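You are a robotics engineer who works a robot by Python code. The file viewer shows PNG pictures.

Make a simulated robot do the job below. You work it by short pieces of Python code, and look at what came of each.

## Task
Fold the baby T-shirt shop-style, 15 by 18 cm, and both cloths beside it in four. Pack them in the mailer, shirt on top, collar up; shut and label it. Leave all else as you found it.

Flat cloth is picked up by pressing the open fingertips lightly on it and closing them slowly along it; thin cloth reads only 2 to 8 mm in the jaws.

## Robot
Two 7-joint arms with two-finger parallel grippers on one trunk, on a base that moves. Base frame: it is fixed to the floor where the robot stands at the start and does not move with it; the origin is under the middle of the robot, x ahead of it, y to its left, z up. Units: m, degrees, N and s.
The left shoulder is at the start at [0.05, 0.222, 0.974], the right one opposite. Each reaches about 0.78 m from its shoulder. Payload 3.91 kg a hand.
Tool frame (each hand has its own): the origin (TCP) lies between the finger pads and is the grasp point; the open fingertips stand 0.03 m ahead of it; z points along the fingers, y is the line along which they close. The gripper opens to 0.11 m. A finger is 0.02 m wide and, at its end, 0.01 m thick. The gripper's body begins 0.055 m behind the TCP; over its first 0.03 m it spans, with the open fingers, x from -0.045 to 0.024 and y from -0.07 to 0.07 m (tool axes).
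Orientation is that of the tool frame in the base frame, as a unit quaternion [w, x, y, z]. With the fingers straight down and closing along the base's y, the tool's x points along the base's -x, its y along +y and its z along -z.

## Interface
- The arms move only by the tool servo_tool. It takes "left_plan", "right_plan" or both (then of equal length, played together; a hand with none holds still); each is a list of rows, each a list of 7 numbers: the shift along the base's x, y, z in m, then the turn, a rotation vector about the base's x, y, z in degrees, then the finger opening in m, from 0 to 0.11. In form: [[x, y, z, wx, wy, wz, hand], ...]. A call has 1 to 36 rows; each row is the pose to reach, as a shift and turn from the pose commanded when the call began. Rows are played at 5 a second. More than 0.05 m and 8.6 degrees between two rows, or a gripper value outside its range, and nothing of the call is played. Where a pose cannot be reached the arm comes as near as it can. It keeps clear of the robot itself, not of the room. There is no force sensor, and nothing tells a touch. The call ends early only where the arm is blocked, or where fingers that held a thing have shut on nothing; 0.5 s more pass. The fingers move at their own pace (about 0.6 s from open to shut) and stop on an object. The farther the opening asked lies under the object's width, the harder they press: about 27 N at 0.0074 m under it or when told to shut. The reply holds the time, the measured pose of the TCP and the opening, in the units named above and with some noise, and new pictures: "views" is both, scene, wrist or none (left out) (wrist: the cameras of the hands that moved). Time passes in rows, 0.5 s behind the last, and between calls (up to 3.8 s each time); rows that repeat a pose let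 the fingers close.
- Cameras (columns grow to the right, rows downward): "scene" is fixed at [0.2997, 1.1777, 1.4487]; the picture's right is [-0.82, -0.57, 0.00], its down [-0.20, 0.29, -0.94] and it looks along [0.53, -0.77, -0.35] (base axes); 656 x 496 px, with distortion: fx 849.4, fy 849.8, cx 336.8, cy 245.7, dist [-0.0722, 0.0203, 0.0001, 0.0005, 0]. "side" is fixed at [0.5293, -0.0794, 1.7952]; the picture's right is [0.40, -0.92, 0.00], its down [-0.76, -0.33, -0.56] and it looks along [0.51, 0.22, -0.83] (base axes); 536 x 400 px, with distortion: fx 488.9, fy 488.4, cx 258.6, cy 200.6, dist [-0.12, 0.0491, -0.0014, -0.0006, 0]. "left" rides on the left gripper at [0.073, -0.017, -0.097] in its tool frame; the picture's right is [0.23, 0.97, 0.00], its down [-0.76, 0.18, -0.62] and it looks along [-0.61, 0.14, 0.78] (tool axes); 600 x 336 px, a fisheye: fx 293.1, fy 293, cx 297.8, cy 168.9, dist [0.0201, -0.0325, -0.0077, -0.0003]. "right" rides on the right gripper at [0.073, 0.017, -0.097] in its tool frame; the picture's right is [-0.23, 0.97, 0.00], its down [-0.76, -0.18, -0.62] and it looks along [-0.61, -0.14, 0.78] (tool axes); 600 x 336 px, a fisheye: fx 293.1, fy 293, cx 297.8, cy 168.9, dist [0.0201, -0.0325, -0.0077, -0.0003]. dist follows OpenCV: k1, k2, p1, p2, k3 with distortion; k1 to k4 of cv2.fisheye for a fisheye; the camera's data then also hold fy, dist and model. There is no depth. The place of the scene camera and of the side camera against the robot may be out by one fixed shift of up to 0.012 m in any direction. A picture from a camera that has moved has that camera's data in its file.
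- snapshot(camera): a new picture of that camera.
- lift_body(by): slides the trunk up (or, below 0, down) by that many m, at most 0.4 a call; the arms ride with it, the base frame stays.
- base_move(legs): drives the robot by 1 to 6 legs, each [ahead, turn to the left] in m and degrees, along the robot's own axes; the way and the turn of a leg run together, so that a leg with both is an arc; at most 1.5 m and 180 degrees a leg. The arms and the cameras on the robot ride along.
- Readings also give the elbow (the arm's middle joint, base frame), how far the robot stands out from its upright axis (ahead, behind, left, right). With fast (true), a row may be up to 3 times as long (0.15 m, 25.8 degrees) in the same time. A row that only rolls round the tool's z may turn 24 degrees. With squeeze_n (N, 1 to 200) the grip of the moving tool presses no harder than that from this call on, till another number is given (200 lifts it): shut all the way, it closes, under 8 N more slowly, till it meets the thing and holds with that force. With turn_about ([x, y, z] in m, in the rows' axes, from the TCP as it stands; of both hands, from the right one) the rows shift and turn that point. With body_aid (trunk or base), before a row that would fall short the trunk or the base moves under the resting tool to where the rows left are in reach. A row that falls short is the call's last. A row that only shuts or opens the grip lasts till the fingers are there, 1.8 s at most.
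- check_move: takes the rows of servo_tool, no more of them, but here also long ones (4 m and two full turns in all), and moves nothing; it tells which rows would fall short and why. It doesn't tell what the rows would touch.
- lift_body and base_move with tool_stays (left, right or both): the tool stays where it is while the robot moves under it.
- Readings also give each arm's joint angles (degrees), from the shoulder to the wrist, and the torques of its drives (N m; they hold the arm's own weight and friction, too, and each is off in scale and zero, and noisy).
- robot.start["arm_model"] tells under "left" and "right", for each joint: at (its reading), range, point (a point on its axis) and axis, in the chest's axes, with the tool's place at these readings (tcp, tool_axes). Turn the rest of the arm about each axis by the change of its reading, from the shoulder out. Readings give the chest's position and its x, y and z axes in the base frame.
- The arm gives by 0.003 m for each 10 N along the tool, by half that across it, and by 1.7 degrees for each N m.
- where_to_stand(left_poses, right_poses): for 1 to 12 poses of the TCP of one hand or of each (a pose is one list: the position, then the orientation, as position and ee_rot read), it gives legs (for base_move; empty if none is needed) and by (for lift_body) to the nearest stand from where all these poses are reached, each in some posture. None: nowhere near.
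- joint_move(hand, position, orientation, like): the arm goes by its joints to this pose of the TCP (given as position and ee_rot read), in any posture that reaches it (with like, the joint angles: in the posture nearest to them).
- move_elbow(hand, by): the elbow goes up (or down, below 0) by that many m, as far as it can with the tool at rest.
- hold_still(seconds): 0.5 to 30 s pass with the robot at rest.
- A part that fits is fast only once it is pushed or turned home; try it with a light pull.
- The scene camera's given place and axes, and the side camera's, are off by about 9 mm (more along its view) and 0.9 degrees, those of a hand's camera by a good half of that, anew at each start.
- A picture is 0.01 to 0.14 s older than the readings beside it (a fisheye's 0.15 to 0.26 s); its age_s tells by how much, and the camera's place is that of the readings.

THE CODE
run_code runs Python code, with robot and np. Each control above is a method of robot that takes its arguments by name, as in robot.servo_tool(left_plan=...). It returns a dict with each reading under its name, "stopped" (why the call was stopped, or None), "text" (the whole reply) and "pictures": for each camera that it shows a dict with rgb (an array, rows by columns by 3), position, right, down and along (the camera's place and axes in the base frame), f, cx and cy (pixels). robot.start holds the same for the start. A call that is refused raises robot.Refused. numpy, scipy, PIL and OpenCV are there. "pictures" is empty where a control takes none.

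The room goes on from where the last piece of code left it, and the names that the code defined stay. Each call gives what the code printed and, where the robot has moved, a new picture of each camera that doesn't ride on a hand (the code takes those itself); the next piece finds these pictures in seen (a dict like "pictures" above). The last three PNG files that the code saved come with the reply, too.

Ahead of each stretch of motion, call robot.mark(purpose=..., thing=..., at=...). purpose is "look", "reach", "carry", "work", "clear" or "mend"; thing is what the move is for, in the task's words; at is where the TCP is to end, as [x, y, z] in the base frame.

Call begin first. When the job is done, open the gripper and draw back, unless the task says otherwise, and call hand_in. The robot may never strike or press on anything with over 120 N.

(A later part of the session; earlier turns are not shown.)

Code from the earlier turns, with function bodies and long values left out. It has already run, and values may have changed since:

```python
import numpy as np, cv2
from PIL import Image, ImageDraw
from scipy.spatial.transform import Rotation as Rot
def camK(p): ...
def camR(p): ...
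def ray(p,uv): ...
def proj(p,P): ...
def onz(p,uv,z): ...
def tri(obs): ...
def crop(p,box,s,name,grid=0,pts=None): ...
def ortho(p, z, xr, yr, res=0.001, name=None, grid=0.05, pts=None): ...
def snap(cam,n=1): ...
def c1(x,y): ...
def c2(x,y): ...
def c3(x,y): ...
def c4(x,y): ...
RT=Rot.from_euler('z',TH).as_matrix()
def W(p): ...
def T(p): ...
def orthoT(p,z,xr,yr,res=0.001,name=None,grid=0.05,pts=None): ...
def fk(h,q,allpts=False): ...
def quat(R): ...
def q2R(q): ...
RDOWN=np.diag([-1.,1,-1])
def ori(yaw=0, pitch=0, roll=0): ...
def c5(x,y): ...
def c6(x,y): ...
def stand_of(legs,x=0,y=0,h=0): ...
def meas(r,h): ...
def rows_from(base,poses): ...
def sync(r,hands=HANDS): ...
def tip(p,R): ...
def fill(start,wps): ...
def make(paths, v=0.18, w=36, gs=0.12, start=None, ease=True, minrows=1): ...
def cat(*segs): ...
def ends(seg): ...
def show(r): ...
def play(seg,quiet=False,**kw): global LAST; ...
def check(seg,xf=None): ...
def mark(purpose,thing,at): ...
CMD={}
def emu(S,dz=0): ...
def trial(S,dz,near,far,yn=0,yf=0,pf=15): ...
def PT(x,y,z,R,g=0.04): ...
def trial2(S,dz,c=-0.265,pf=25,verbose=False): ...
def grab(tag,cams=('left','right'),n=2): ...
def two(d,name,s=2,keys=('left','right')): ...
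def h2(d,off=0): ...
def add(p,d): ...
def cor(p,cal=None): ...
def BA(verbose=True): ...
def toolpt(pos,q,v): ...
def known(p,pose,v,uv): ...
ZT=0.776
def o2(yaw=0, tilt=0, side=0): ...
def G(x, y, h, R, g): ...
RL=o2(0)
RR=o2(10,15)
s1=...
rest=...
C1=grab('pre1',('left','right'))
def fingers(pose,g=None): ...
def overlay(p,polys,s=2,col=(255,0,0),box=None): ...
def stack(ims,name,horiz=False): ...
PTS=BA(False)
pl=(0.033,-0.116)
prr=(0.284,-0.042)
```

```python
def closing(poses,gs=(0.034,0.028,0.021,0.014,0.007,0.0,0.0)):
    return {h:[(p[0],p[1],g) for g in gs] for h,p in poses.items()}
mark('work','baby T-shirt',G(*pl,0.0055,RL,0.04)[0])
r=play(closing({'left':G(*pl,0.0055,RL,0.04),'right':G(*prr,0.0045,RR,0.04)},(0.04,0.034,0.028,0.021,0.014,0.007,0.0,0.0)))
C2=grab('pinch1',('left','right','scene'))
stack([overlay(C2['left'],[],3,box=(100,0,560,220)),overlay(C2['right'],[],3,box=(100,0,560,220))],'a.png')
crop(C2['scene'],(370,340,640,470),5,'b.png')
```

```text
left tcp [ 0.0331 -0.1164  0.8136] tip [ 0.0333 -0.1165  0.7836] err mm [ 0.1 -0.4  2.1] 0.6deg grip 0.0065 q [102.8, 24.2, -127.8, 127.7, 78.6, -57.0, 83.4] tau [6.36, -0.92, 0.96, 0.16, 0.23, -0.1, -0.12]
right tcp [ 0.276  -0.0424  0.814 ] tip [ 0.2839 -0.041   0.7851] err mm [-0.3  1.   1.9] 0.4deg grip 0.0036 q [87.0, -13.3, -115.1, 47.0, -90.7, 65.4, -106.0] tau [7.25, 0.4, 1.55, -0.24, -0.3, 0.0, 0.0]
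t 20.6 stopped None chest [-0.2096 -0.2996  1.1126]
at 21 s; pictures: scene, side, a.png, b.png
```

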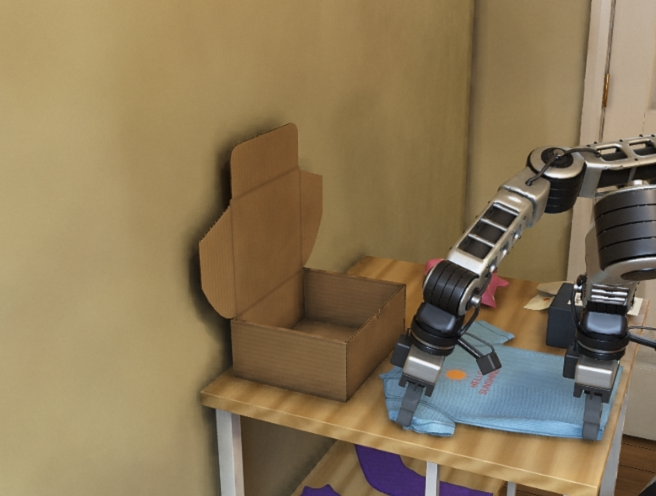

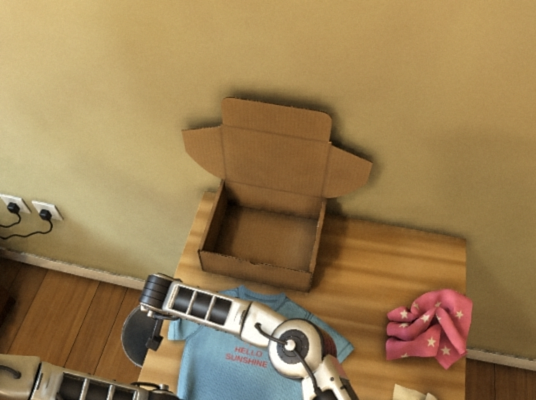

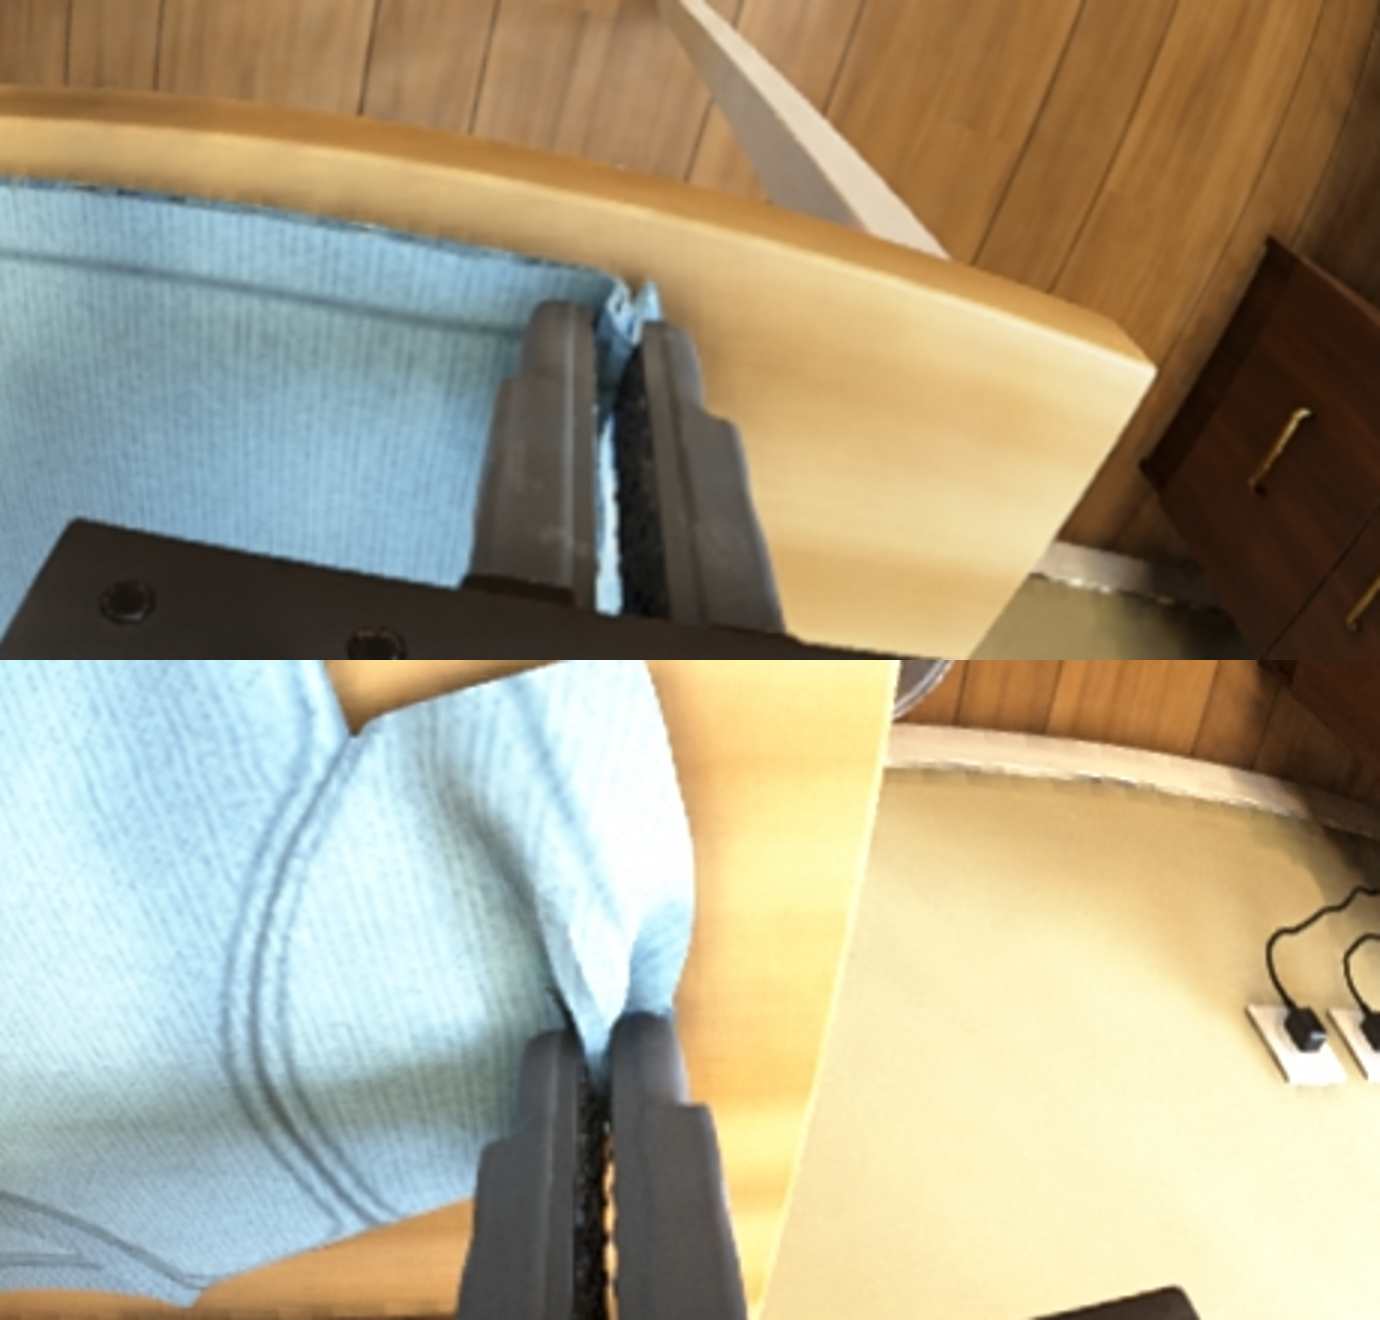

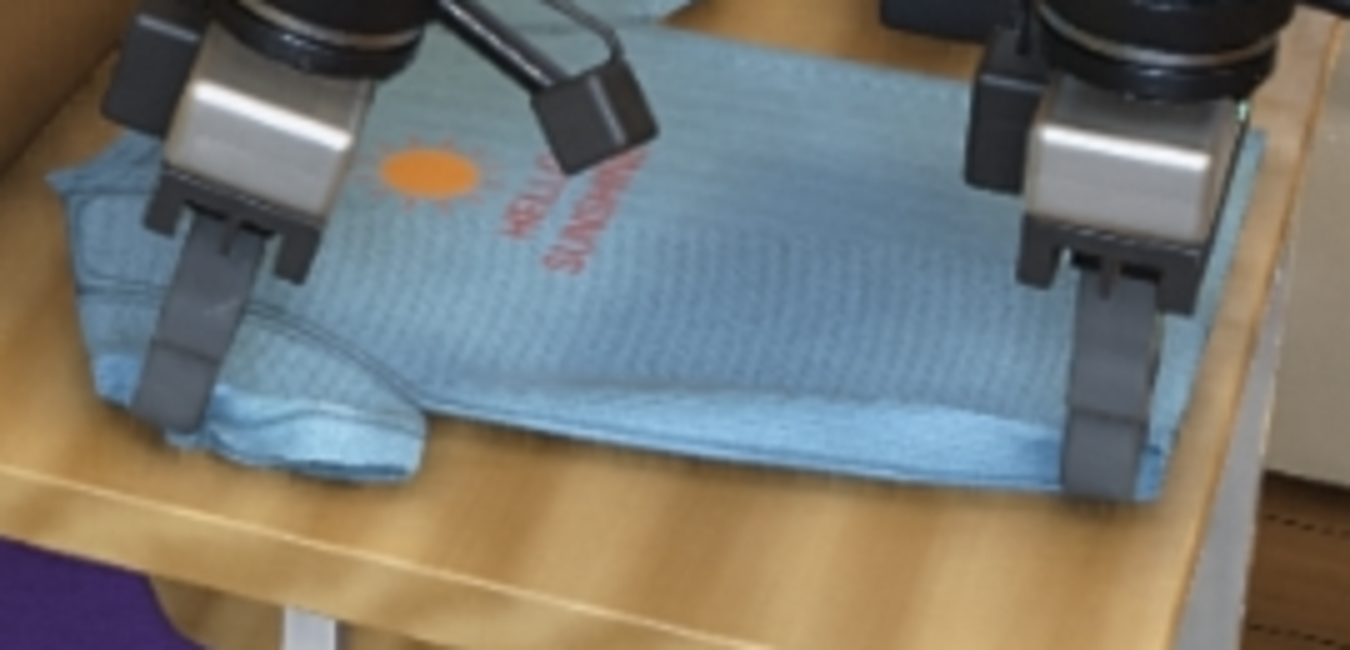

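```python
ZT=0.779
s=make({'left':[G(0.033,-0.105,0.03,RL,0),G(0.033,-0.07,0.157,RL,0),G(0.033,-0.035,0.33,RL,0)],
        'right':[G(0.284,-0.062,0.09,o2(10,17,3),0),G(0.283,-0.058,0.23,o2(10,20,8),0),G(0.282,-0.035,0.404,o2(10,22,15),0)]},v=0.14)
print(check(s)['text'])
r=play(s)
C3=grab('hang1',('left','right','scene','side'))
two(C3,'a.png'); crop(C3['scene'],(300,60,656,496),3,'b.png')
```

```text
every row is in reach
left tcp [ 0.0327 -0.0351  1.1397] tip [ 0.0327 -0.035   1.1097] err mm [-0.3 -0.1  0.7] 0.3deg grip 0.0034 q [141.3, 45.8, -104.7, 115.1, 131.2, -96.7, 47.4] tau [4.83, -2.62, 1.92, -3.27, 0.23, -0.02, -0.13]
right tcp [ 0.2715 -0.0433  1.216 ] tip [ 0.2815 -0.0343  1.1891] err mm [-0.7  0.8 -0.1] 0.3deg grip 0.0036 q [124.6, -7.8, -92.6, 42.3, -74.3, 87.1, -114.8] tau [7.5, 4.11, 1.41, -1.74, -0.5, -0.35, 0.03]
t 24.4 stopped None chest [-0.2091 -0.2993  1.1138]
at 26 s; pictures: scene, side, a.png, b.png
```

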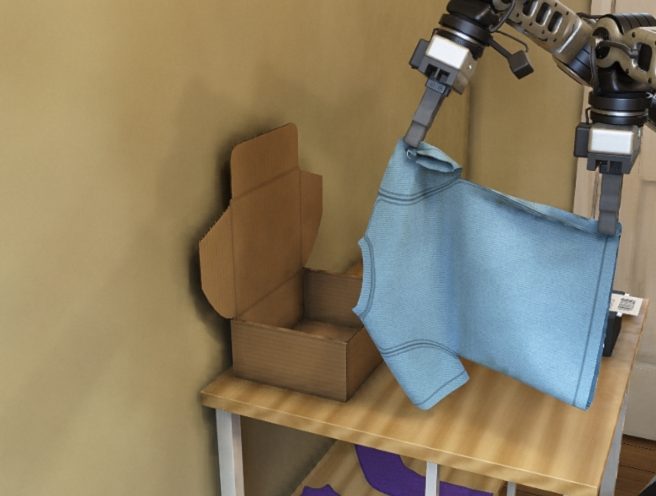

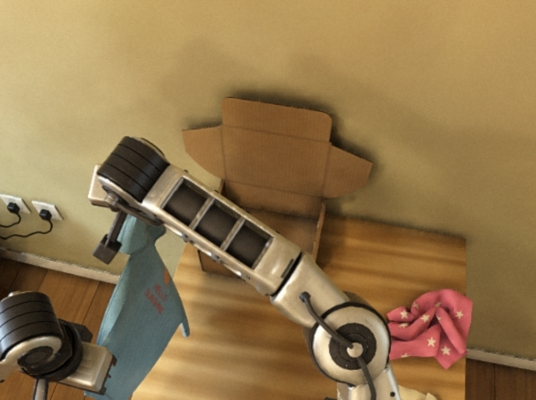

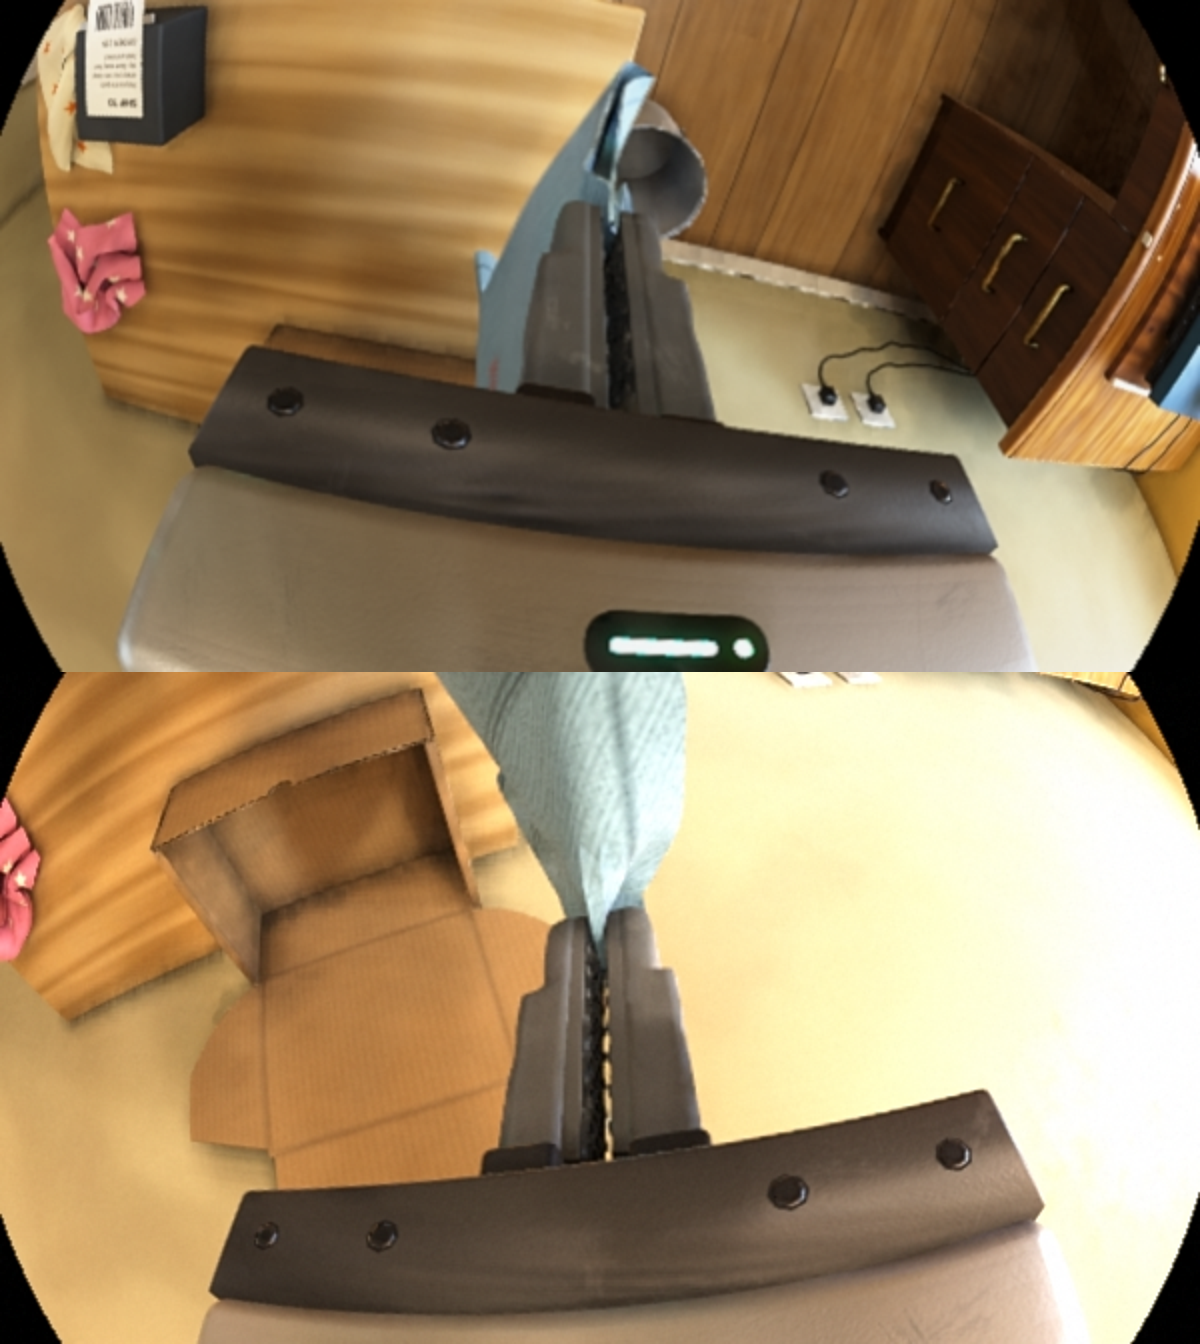

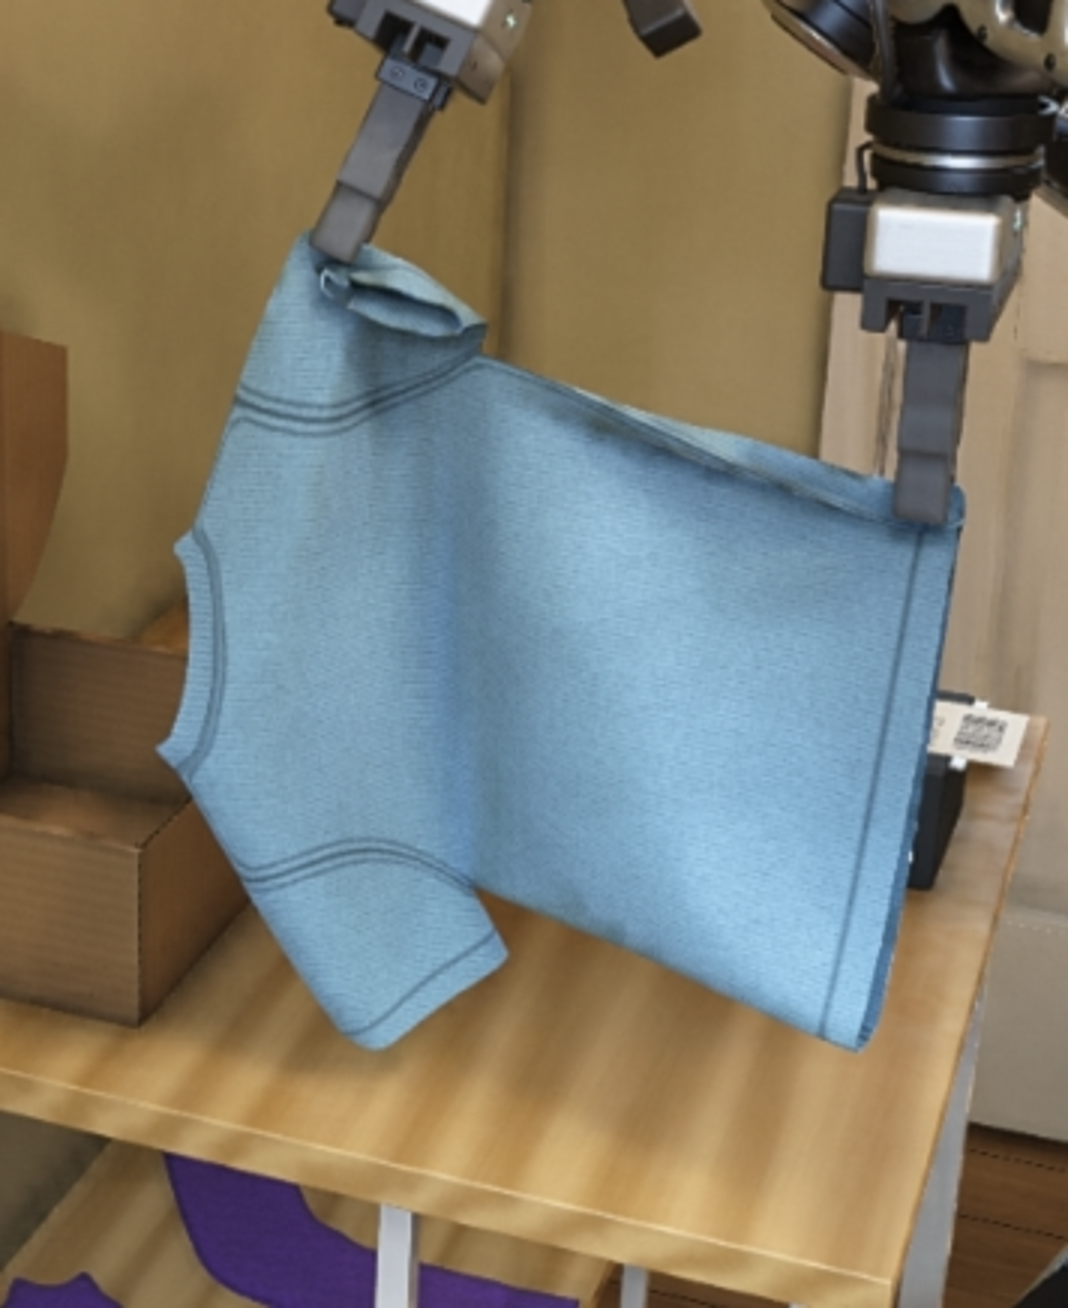

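```python
def triT(*obs):
    X,e=tri([(cor(p),uv) for p,uv in obs]); return T(X).round(4),(e*1000).round(1)
def onT(p,uv,h=0.0): return T(onz(cor(p),uv,ZT+h)).round(4)
def onY(p,uv,Y):
    q=cor(p); d=ray(q,uv)[0]@RT; o=T(q['position']); return (o+d*(Y-o[1])/d[1]).round(4)
def onX(p,uv,X):
    q=cor(p); d=ray(q,uv)[0]@RT; o=T(q['position']); return (o+d*(X-o[0])/d[0]).round(4)
crop(C3['side'],(70,200,230,400),6,'a.png',grid=20); crop(C3['left'],(200,10,360,210),6,'b.png',grid=20)
print(onT(C3['scene'],(424.5,409.5)), onY(C3['scene'],(424.5,409.5),-0.04))
print(triT((C3['scene'],(424.5,409.5)),(C3['side'],(187,337))))
print(triT((C3['scene'],(469,379)),(C3['side'],(187,337))))
print(triT((C3['scene'],(586,409.5)),(C3['left'],(317,31))))
```

```text
[ 0.2699 -0.0885  0.779 ] [ 0.2541 -0.04    0.8094]
(array([ 0.2441, -0.0713,  0.7851]), array([20.4, 20.4]))
(array([ 0.2054, -0.0889,  0.8443]), array([0.2, 0.2]))
(array([ 0.0304, -0.0102,  0.8784]), array([1.1, 1.1]))
at 26 s; pictures: a.png, b.png
```

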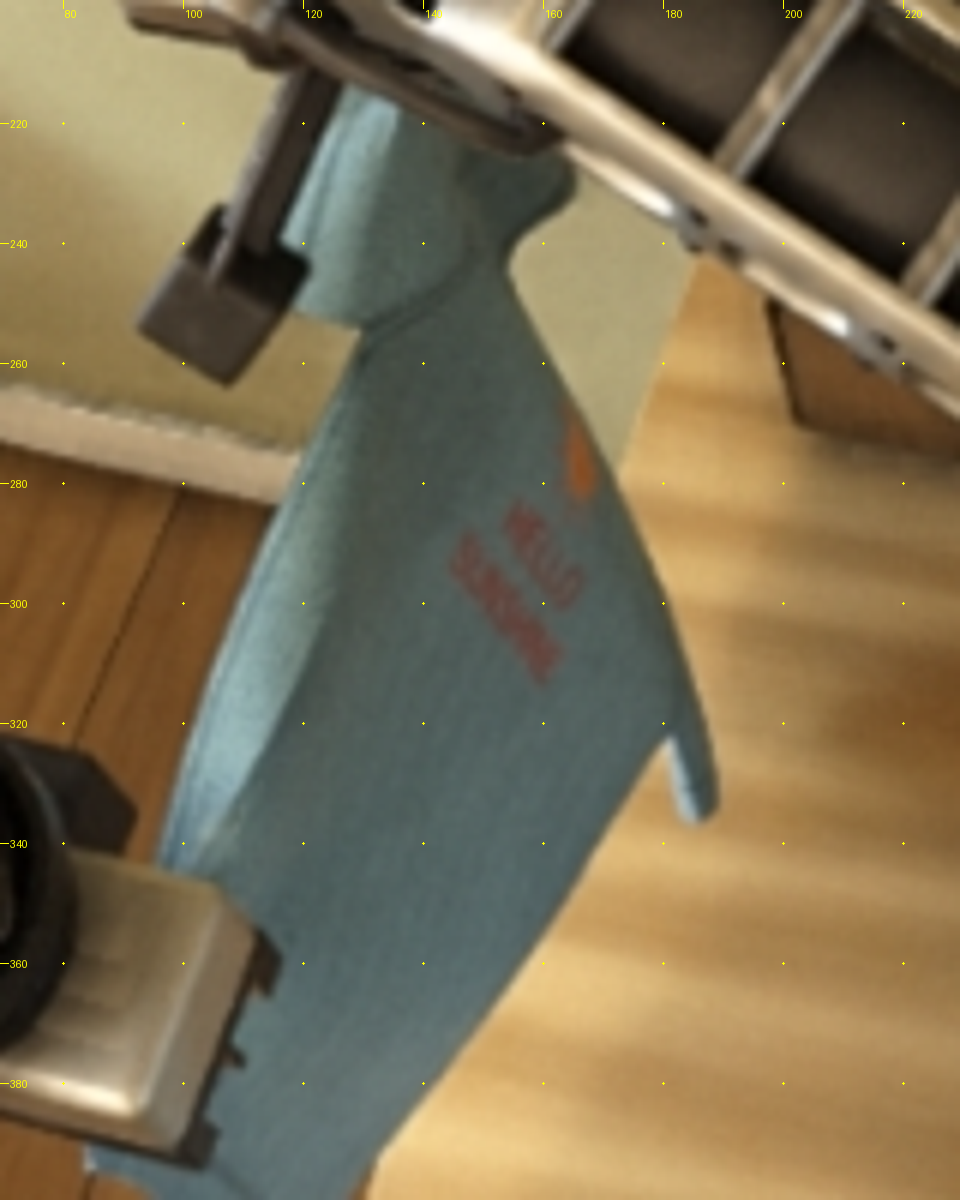

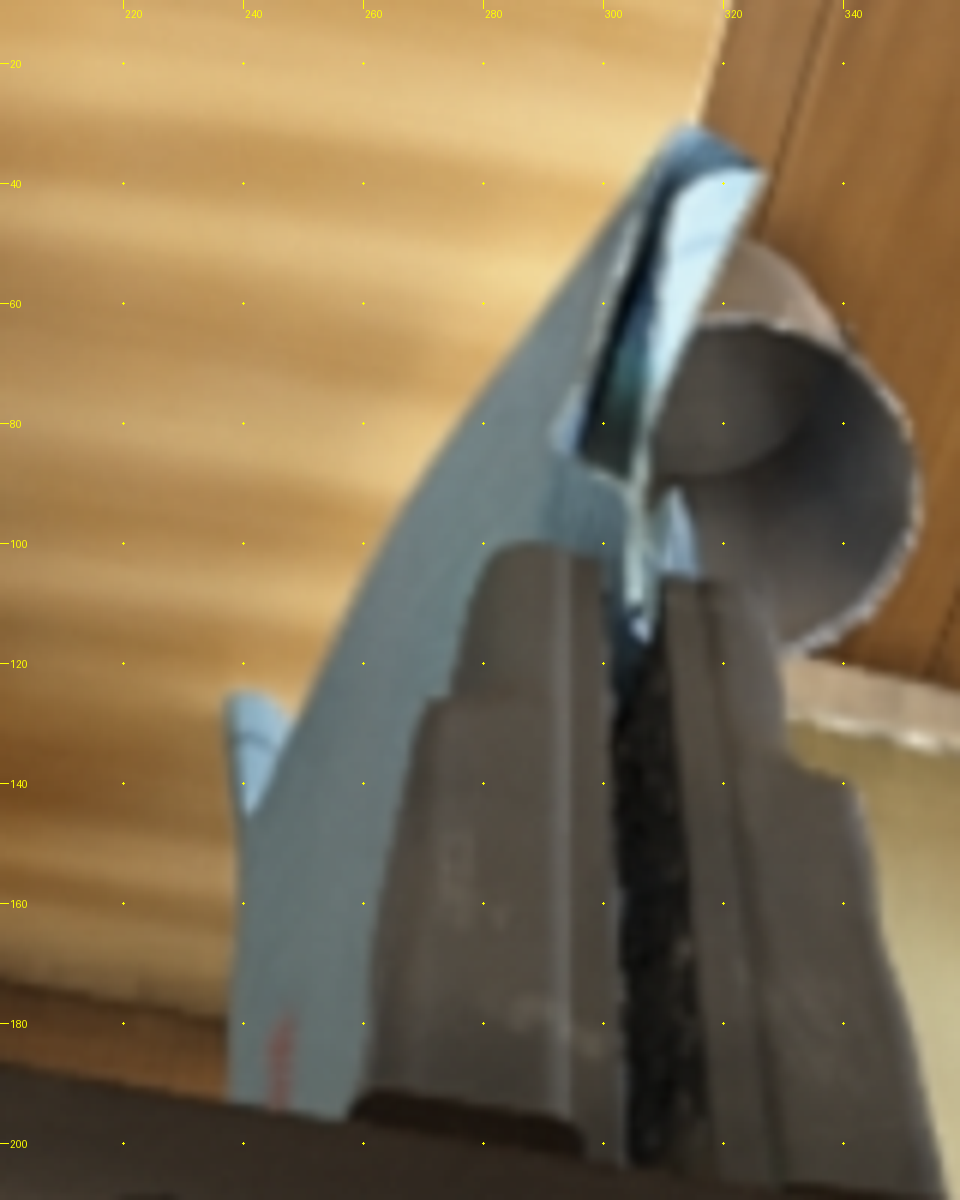

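```python
s=make({'left':[G(0.031,-0.042,0.301,RL,0),G(0.031,-0.105,0.279,RL,0),G(0.031,-0.175,0.22,RL,0),G(0.031,-0.235,0.156,RL,0)],
        'right':[G(0.282,-0.038,0.375,o2(10,21,13),0),G(0.282,-0.10,0.353,o2(10,20,10),0),G(0.282,-0.17,0.294,o2(10,18,5),0),G(0.282,-0.23,0.23,o2(10,15,0),0)]},v=0.11)
print(check(s)['text'])
r=play(s)
C4=grab('lay1',('left','right','scene','side'))
two(C4,'a.png'); crop(C4['scene'],(340,160,656,496),4,'b.png',grid=20)
```

```text
every row is in reach
left tcp [ 0.0312 -0.2351  0.9649] tip [ 0.031  -0.2352  0.9349] err mm [ 0.2 -0.1 -0.1] 0.3deg grip 0.0034 q [129.0, 4.8, -109.6, 122.5, 119.2, -58.9, 82.6] tau [5.51, 1.91, 2.08, -2.52, 0.3, 0.0, -0.15]
right tcp [ 0.2744 -0.2314  1.0408] tip [ 0.2821 -0.2301  1.0118] err mm [ 0.  -0.1  0.2] 0.2deg grip 0.0036 q [117.4, 28.2, -104.2, 97.5, -81.0, 83.1, -103.2] tau [6.95, 0.8, 3.08, -1.58, -0.42, 0.07, -0.08]
t 28.9 stopped None chest [-0.209  -0.2994  1.1126]
at 30 s; pictures: scene, side, a.png, b.png
```

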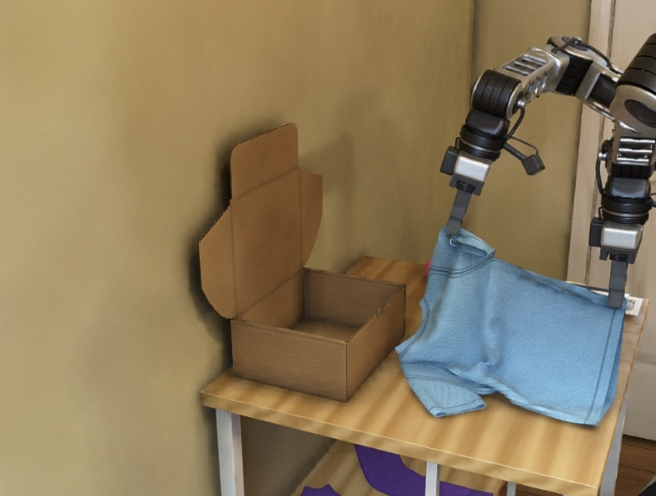

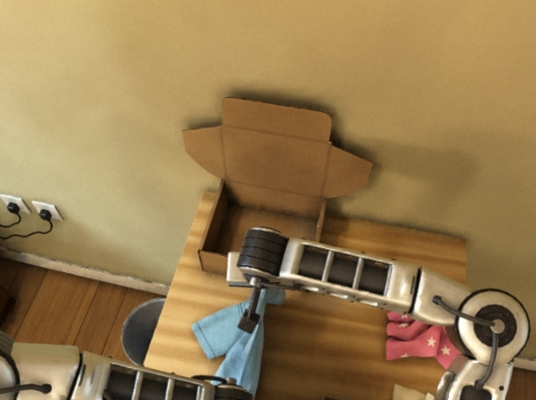

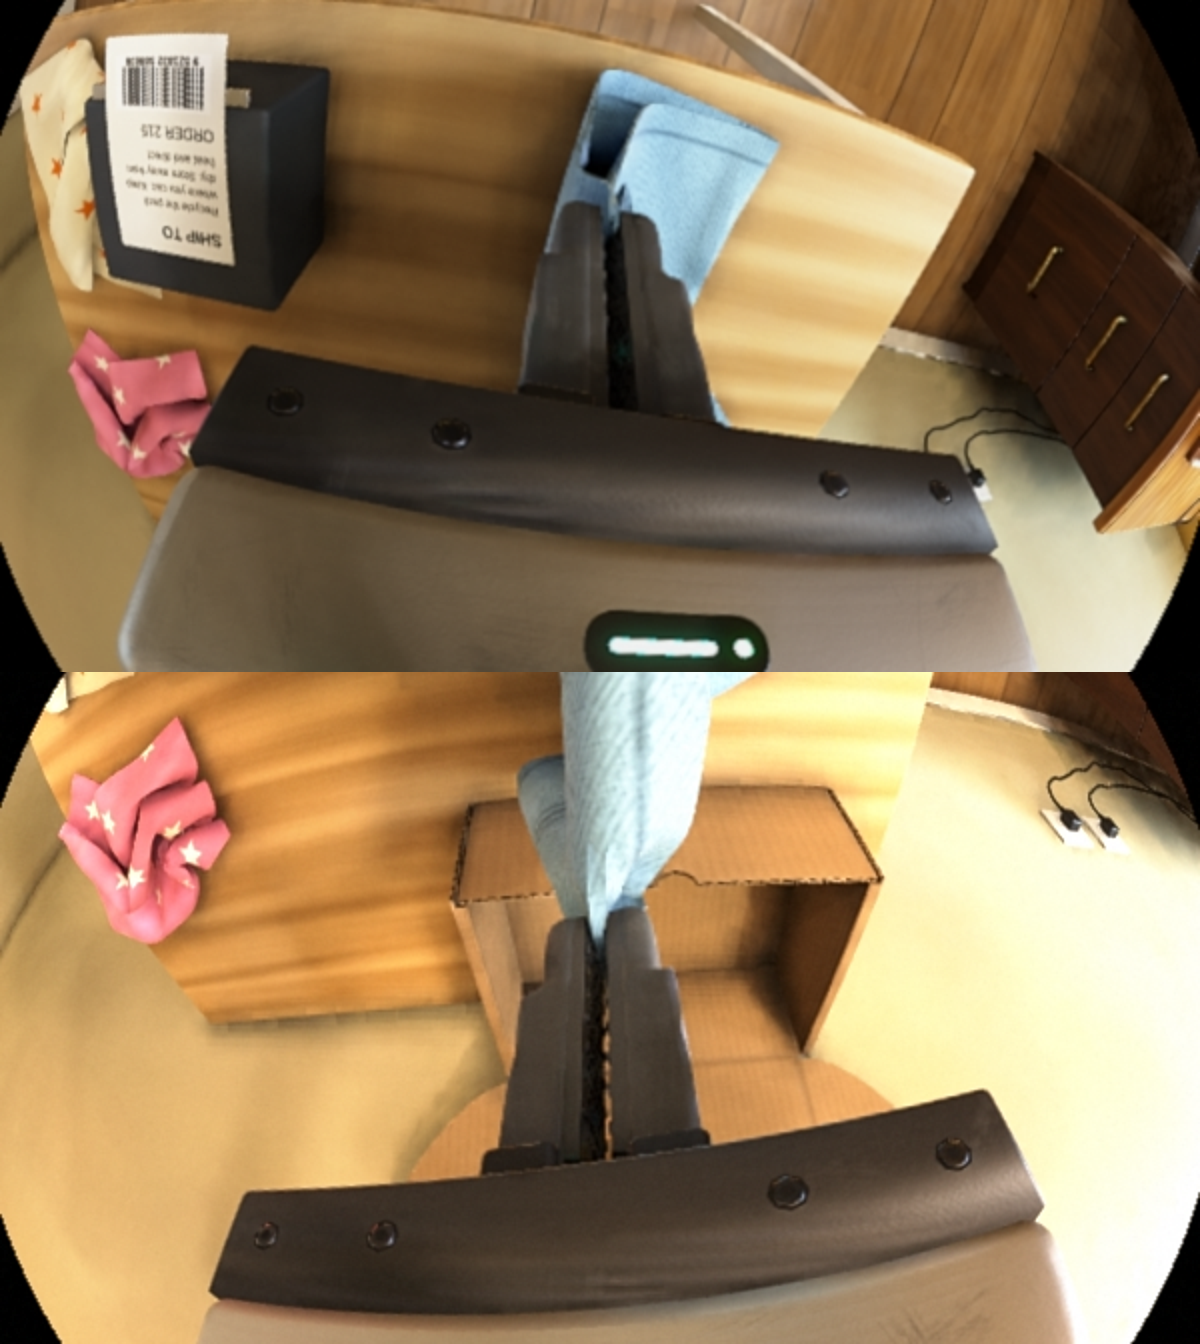

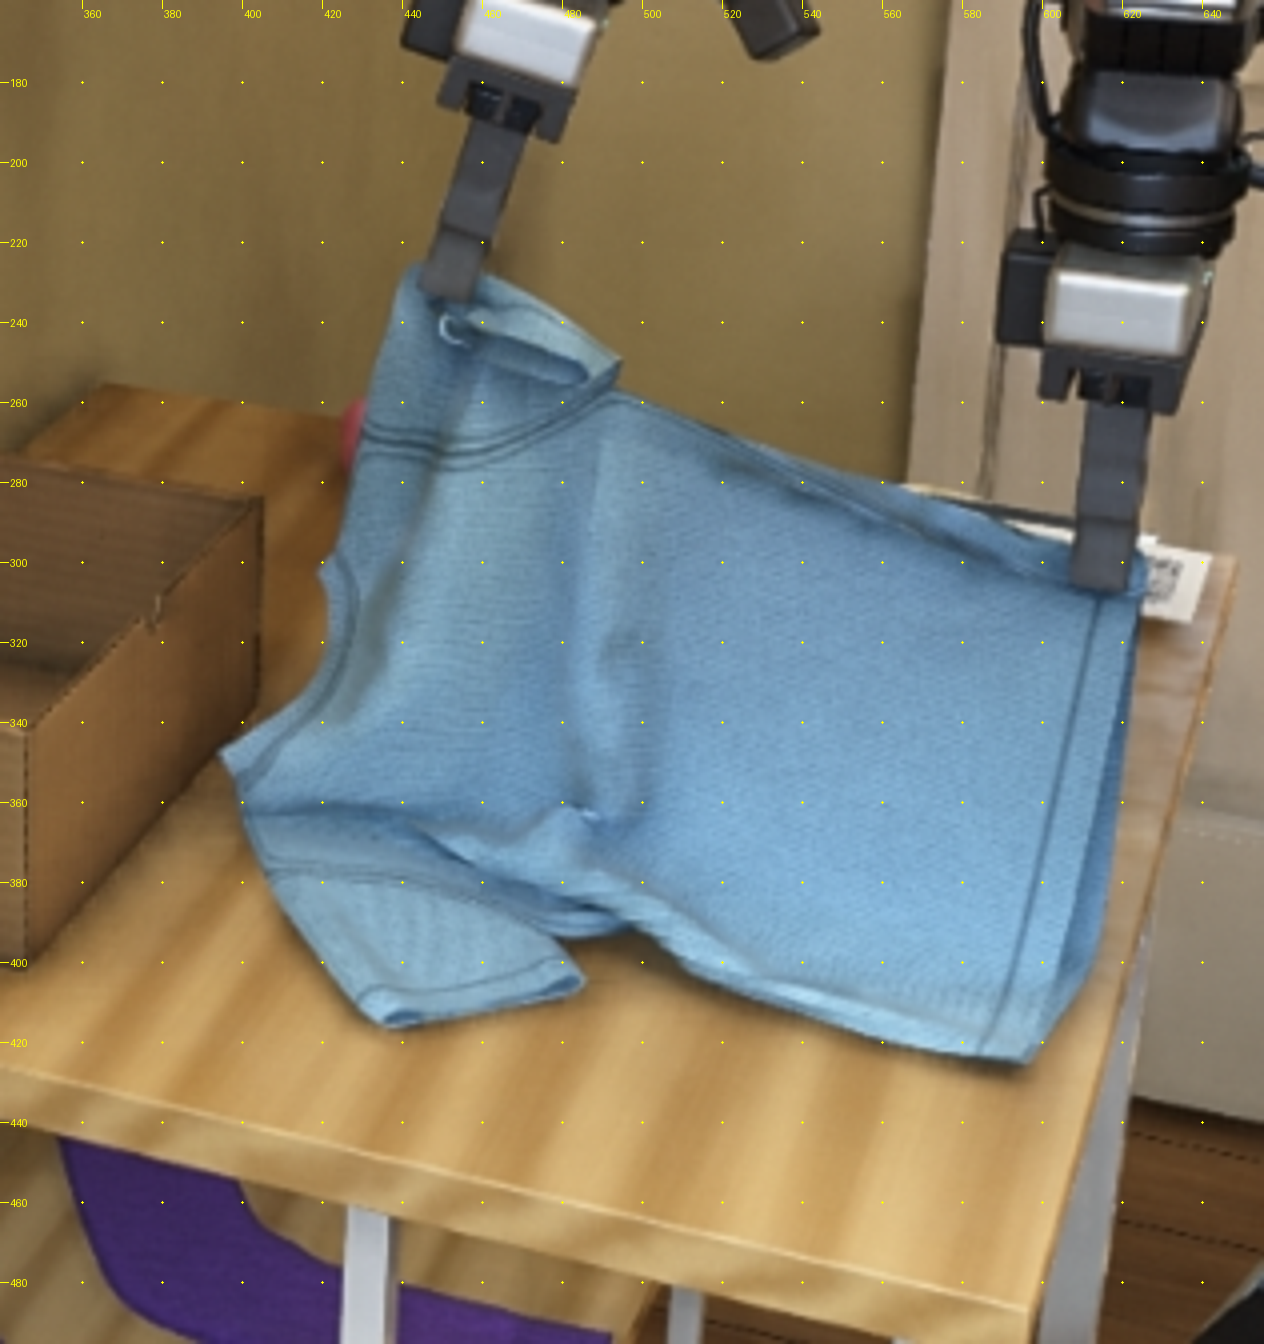

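```python
print(onT(C4['scene'],(436,416)),onT(C4['scene'],(596,425)),onT(C4['left'],(389,73),0.004),onT(C4['scene'],(485,406)))
s=make({'left':[G(0.030,-0.29,0.115,RL,0),G(0.029,-0.328,0.065,RL,0)],
        'right':[G(0.285,-0.315,0.185,RR,0),G(0.286,-0.375,0.128,RR,0)]},v=0.1)
print(check(s)['text'])
r=play(s)
C5=grab('lay2',('left','right','scene','side'))
two(C5,'a.png'); crop(C5['scene'],(340,220,656,460),4,'b.png',grid=20)
def ot(p,h=0.004,xr=(-0.03,0.42),yr=(-0.5,0.02),res=0.0007,**k): return orthoT(cor(p),ZT+h,xr,yr,res,**k)
stack([ot(C5['scene']),ot(C5['side'])],'c.png',True)
```

```text
[ 0.2485 -0.0779  0.779 ] [ 0.0295 -0.1456  0.779 ] [ 0.0346 -0.135   0.783 ] [ 0.1904 -0.1341  0.779 ]
every row is in reach
left tcp [ 0.0285 -0.3278  0.8743] tip [ 0.0285 -0.3277  0.8443] err mm [-0.5  0.2  0.3] 0.2deg grip 0.0034 q [116.5, -18.1, -112.9, 109.3, 107.4, -53.9, 96.8] tau [5.6, 2.0, 2.33, -1.13, 0.39, 0.03, -0.12]
right tcp [ 0.2775 -0.3764  0.9383] tip [ 0.2852 -0.3751  0.9093] err mm [-0.9 -0.  -0.3] 0.2deg grip 0.0036 q [112.1, 56.7, -114.5, 118.6, -96.6, 74.3, -108.1] tau [5.95, -0.57, 3.49, 0.31, -0.53, 0.14, 0.04]
t 32.1 stopped None chest [-0.2091 -0.2993  1.1127]
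at 32 s; pictures: scene, side, a.png, b.png, c.png
```

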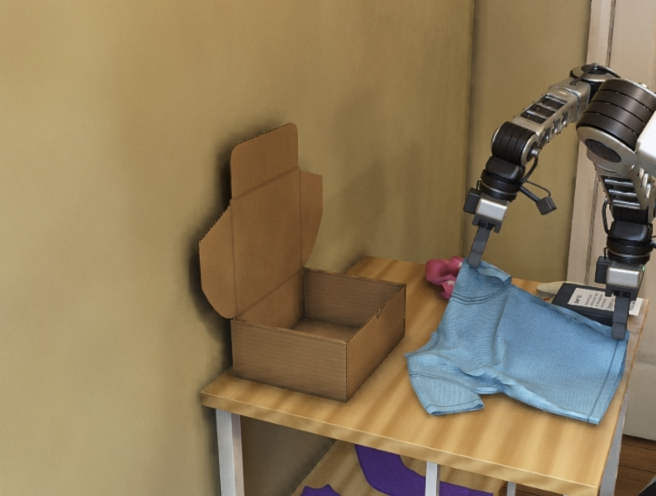

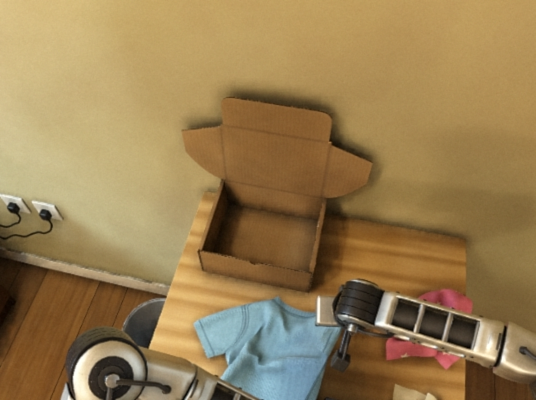

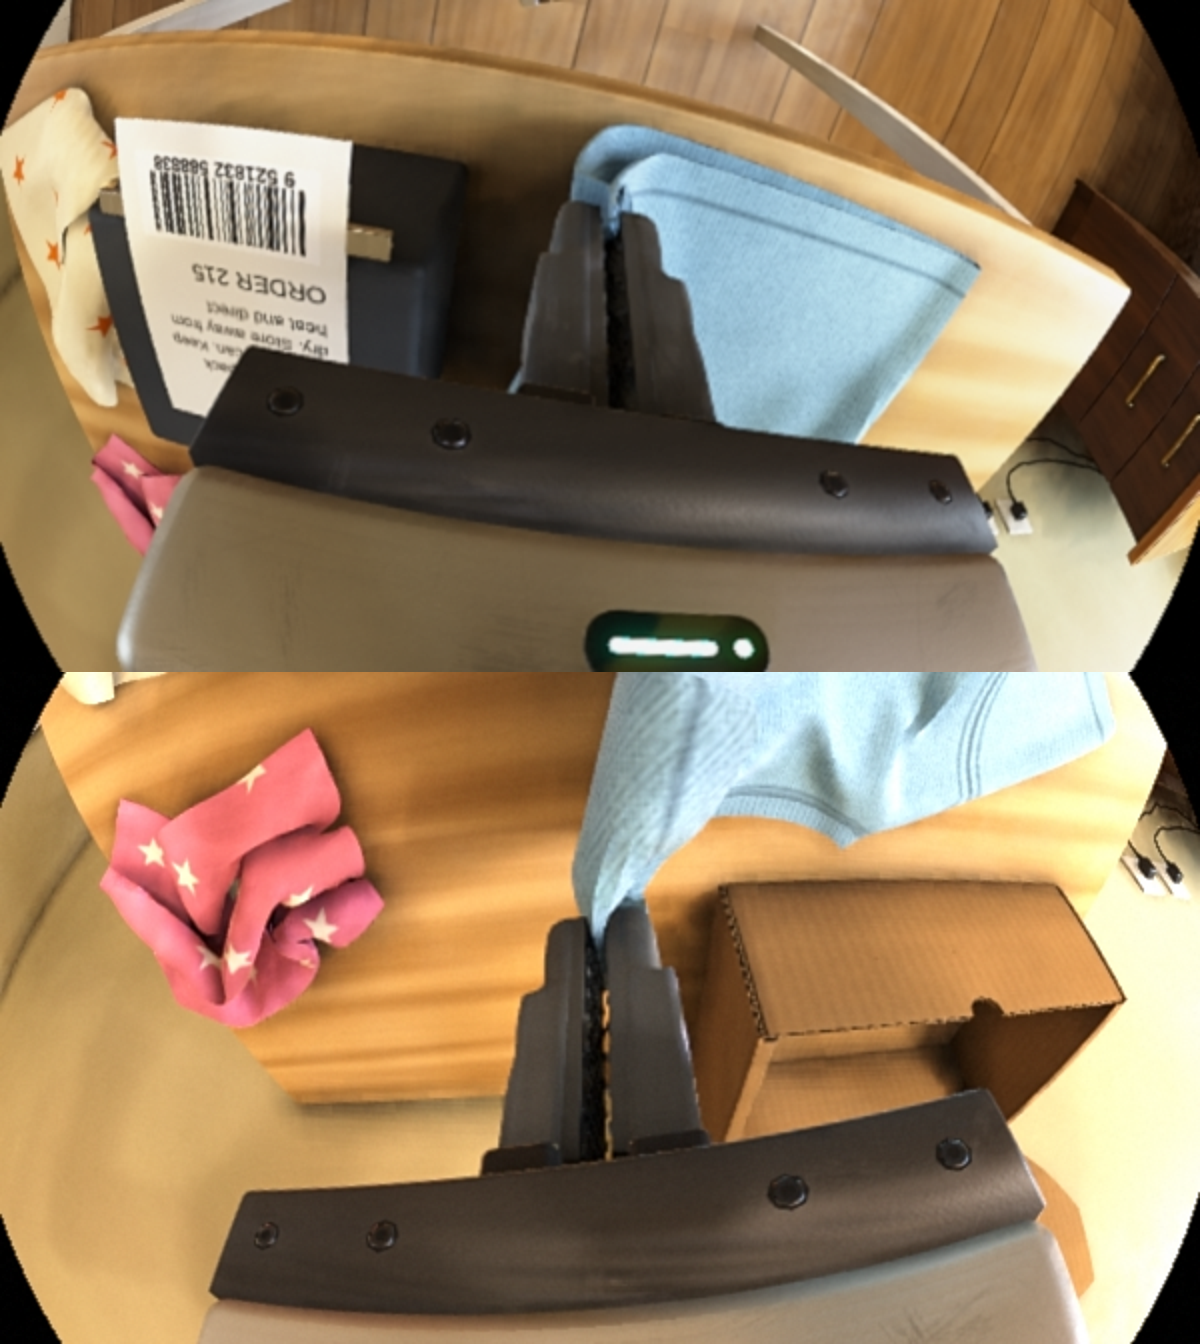

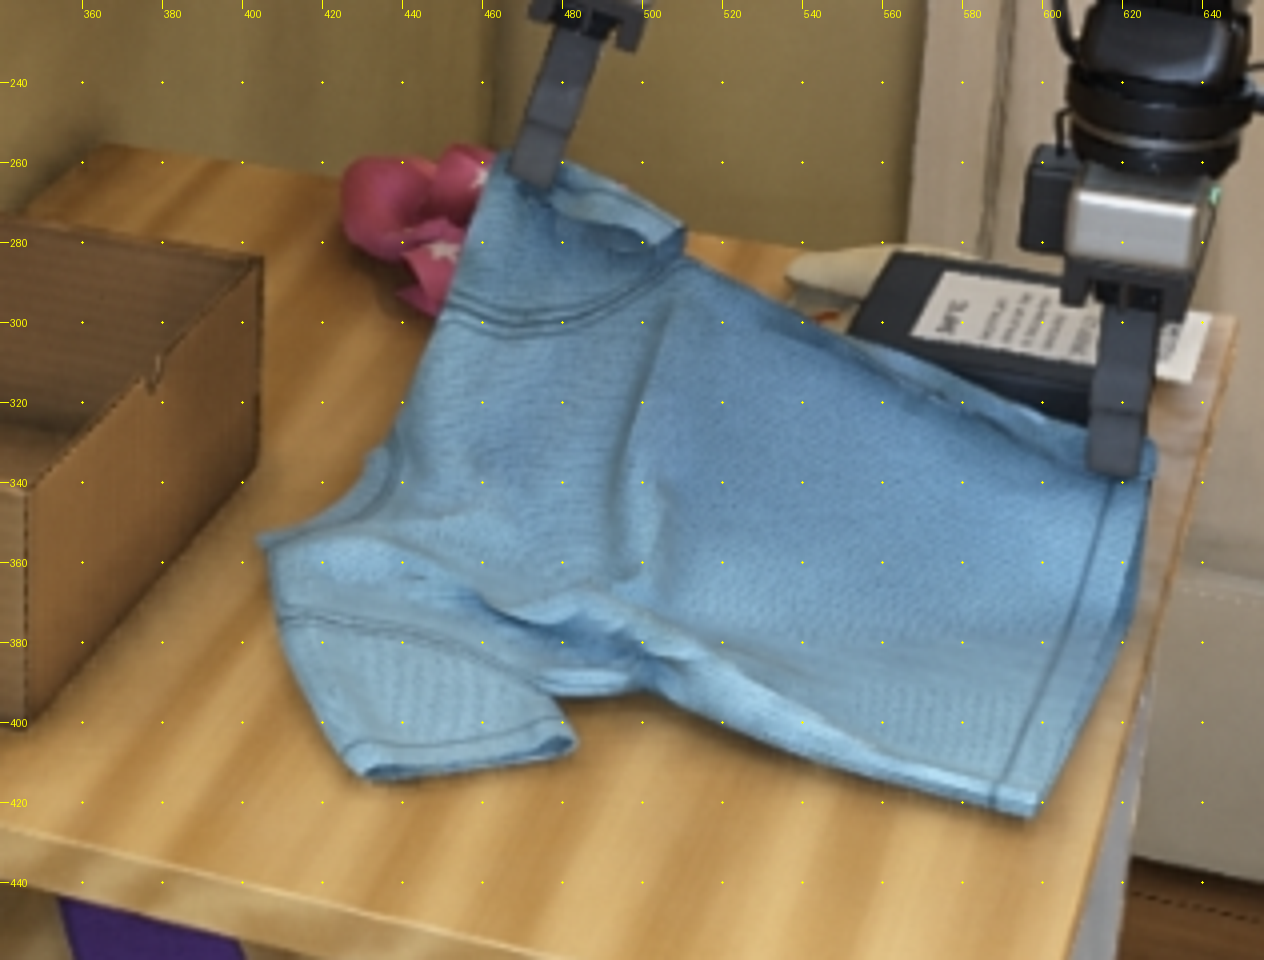

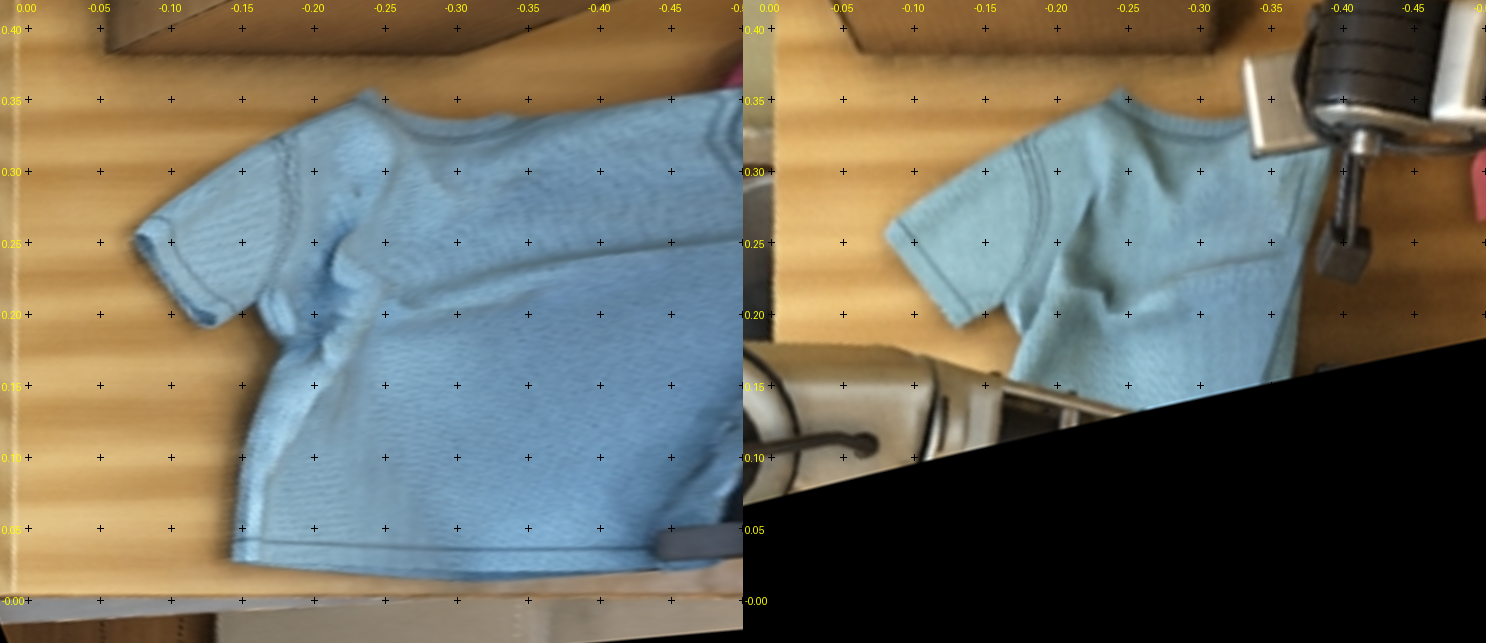

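```python
s=make({'left':[G(0.029,-0.343,0.04,RL,0),G(0.029,-0.343,0.022,RL,0),G(0.030,-0.336,0.011,RL,0)],
        'right':[G(0.286,-0.372,0.085,RR,0),G(0.286,-0.33,0.052,RR,0),G(0.286,-0.283,0.018,RR,0)]},v=0.08)
print(check(s)['text'])
r=play(s)
C6=grab('fold1',('left','right','scene','side'))
two(C6,'a.png'); crop(C6['scene'],(380,260,656,460),5,'b.png',grid=20)
stack([ot(C6['scene']),ot(C6['side'])],'c.png',True)
```

```text
every row is in reach
left tcp [ 0.0292 -0.3354  0.82  ] tip [ 0.0293 -0.3354  0.79  ] err mm [-0.8  0.6 -0. ] 0.3deg grip 0.0034 q [93.9, -16.3, -112.3, 104.9, 87.6, -66.6, 101.3] tau [5.9, -0.45, 2.7, -0.36, 0.16, 0.01, -0.07]
right tcp [ 0.2776 -0.2838  0.8289] tip [ 0.2854 -0.2825  0.7999] err mm [-0.7  0.6  0.3] 0.3deg grip 0.0036 q [96.4, 35.2, -117.9, 105.3, -107.8, 63.4, -93.7] tau [7.07, 0.69, 3.06, 0.58, -0.55, -0.02, -0.04]
t 34.8 stopped None chest [-0.2095 -0.2992  1.1141]
at 35 s; pictures: scene, side, a.png, b.png, c.png
```

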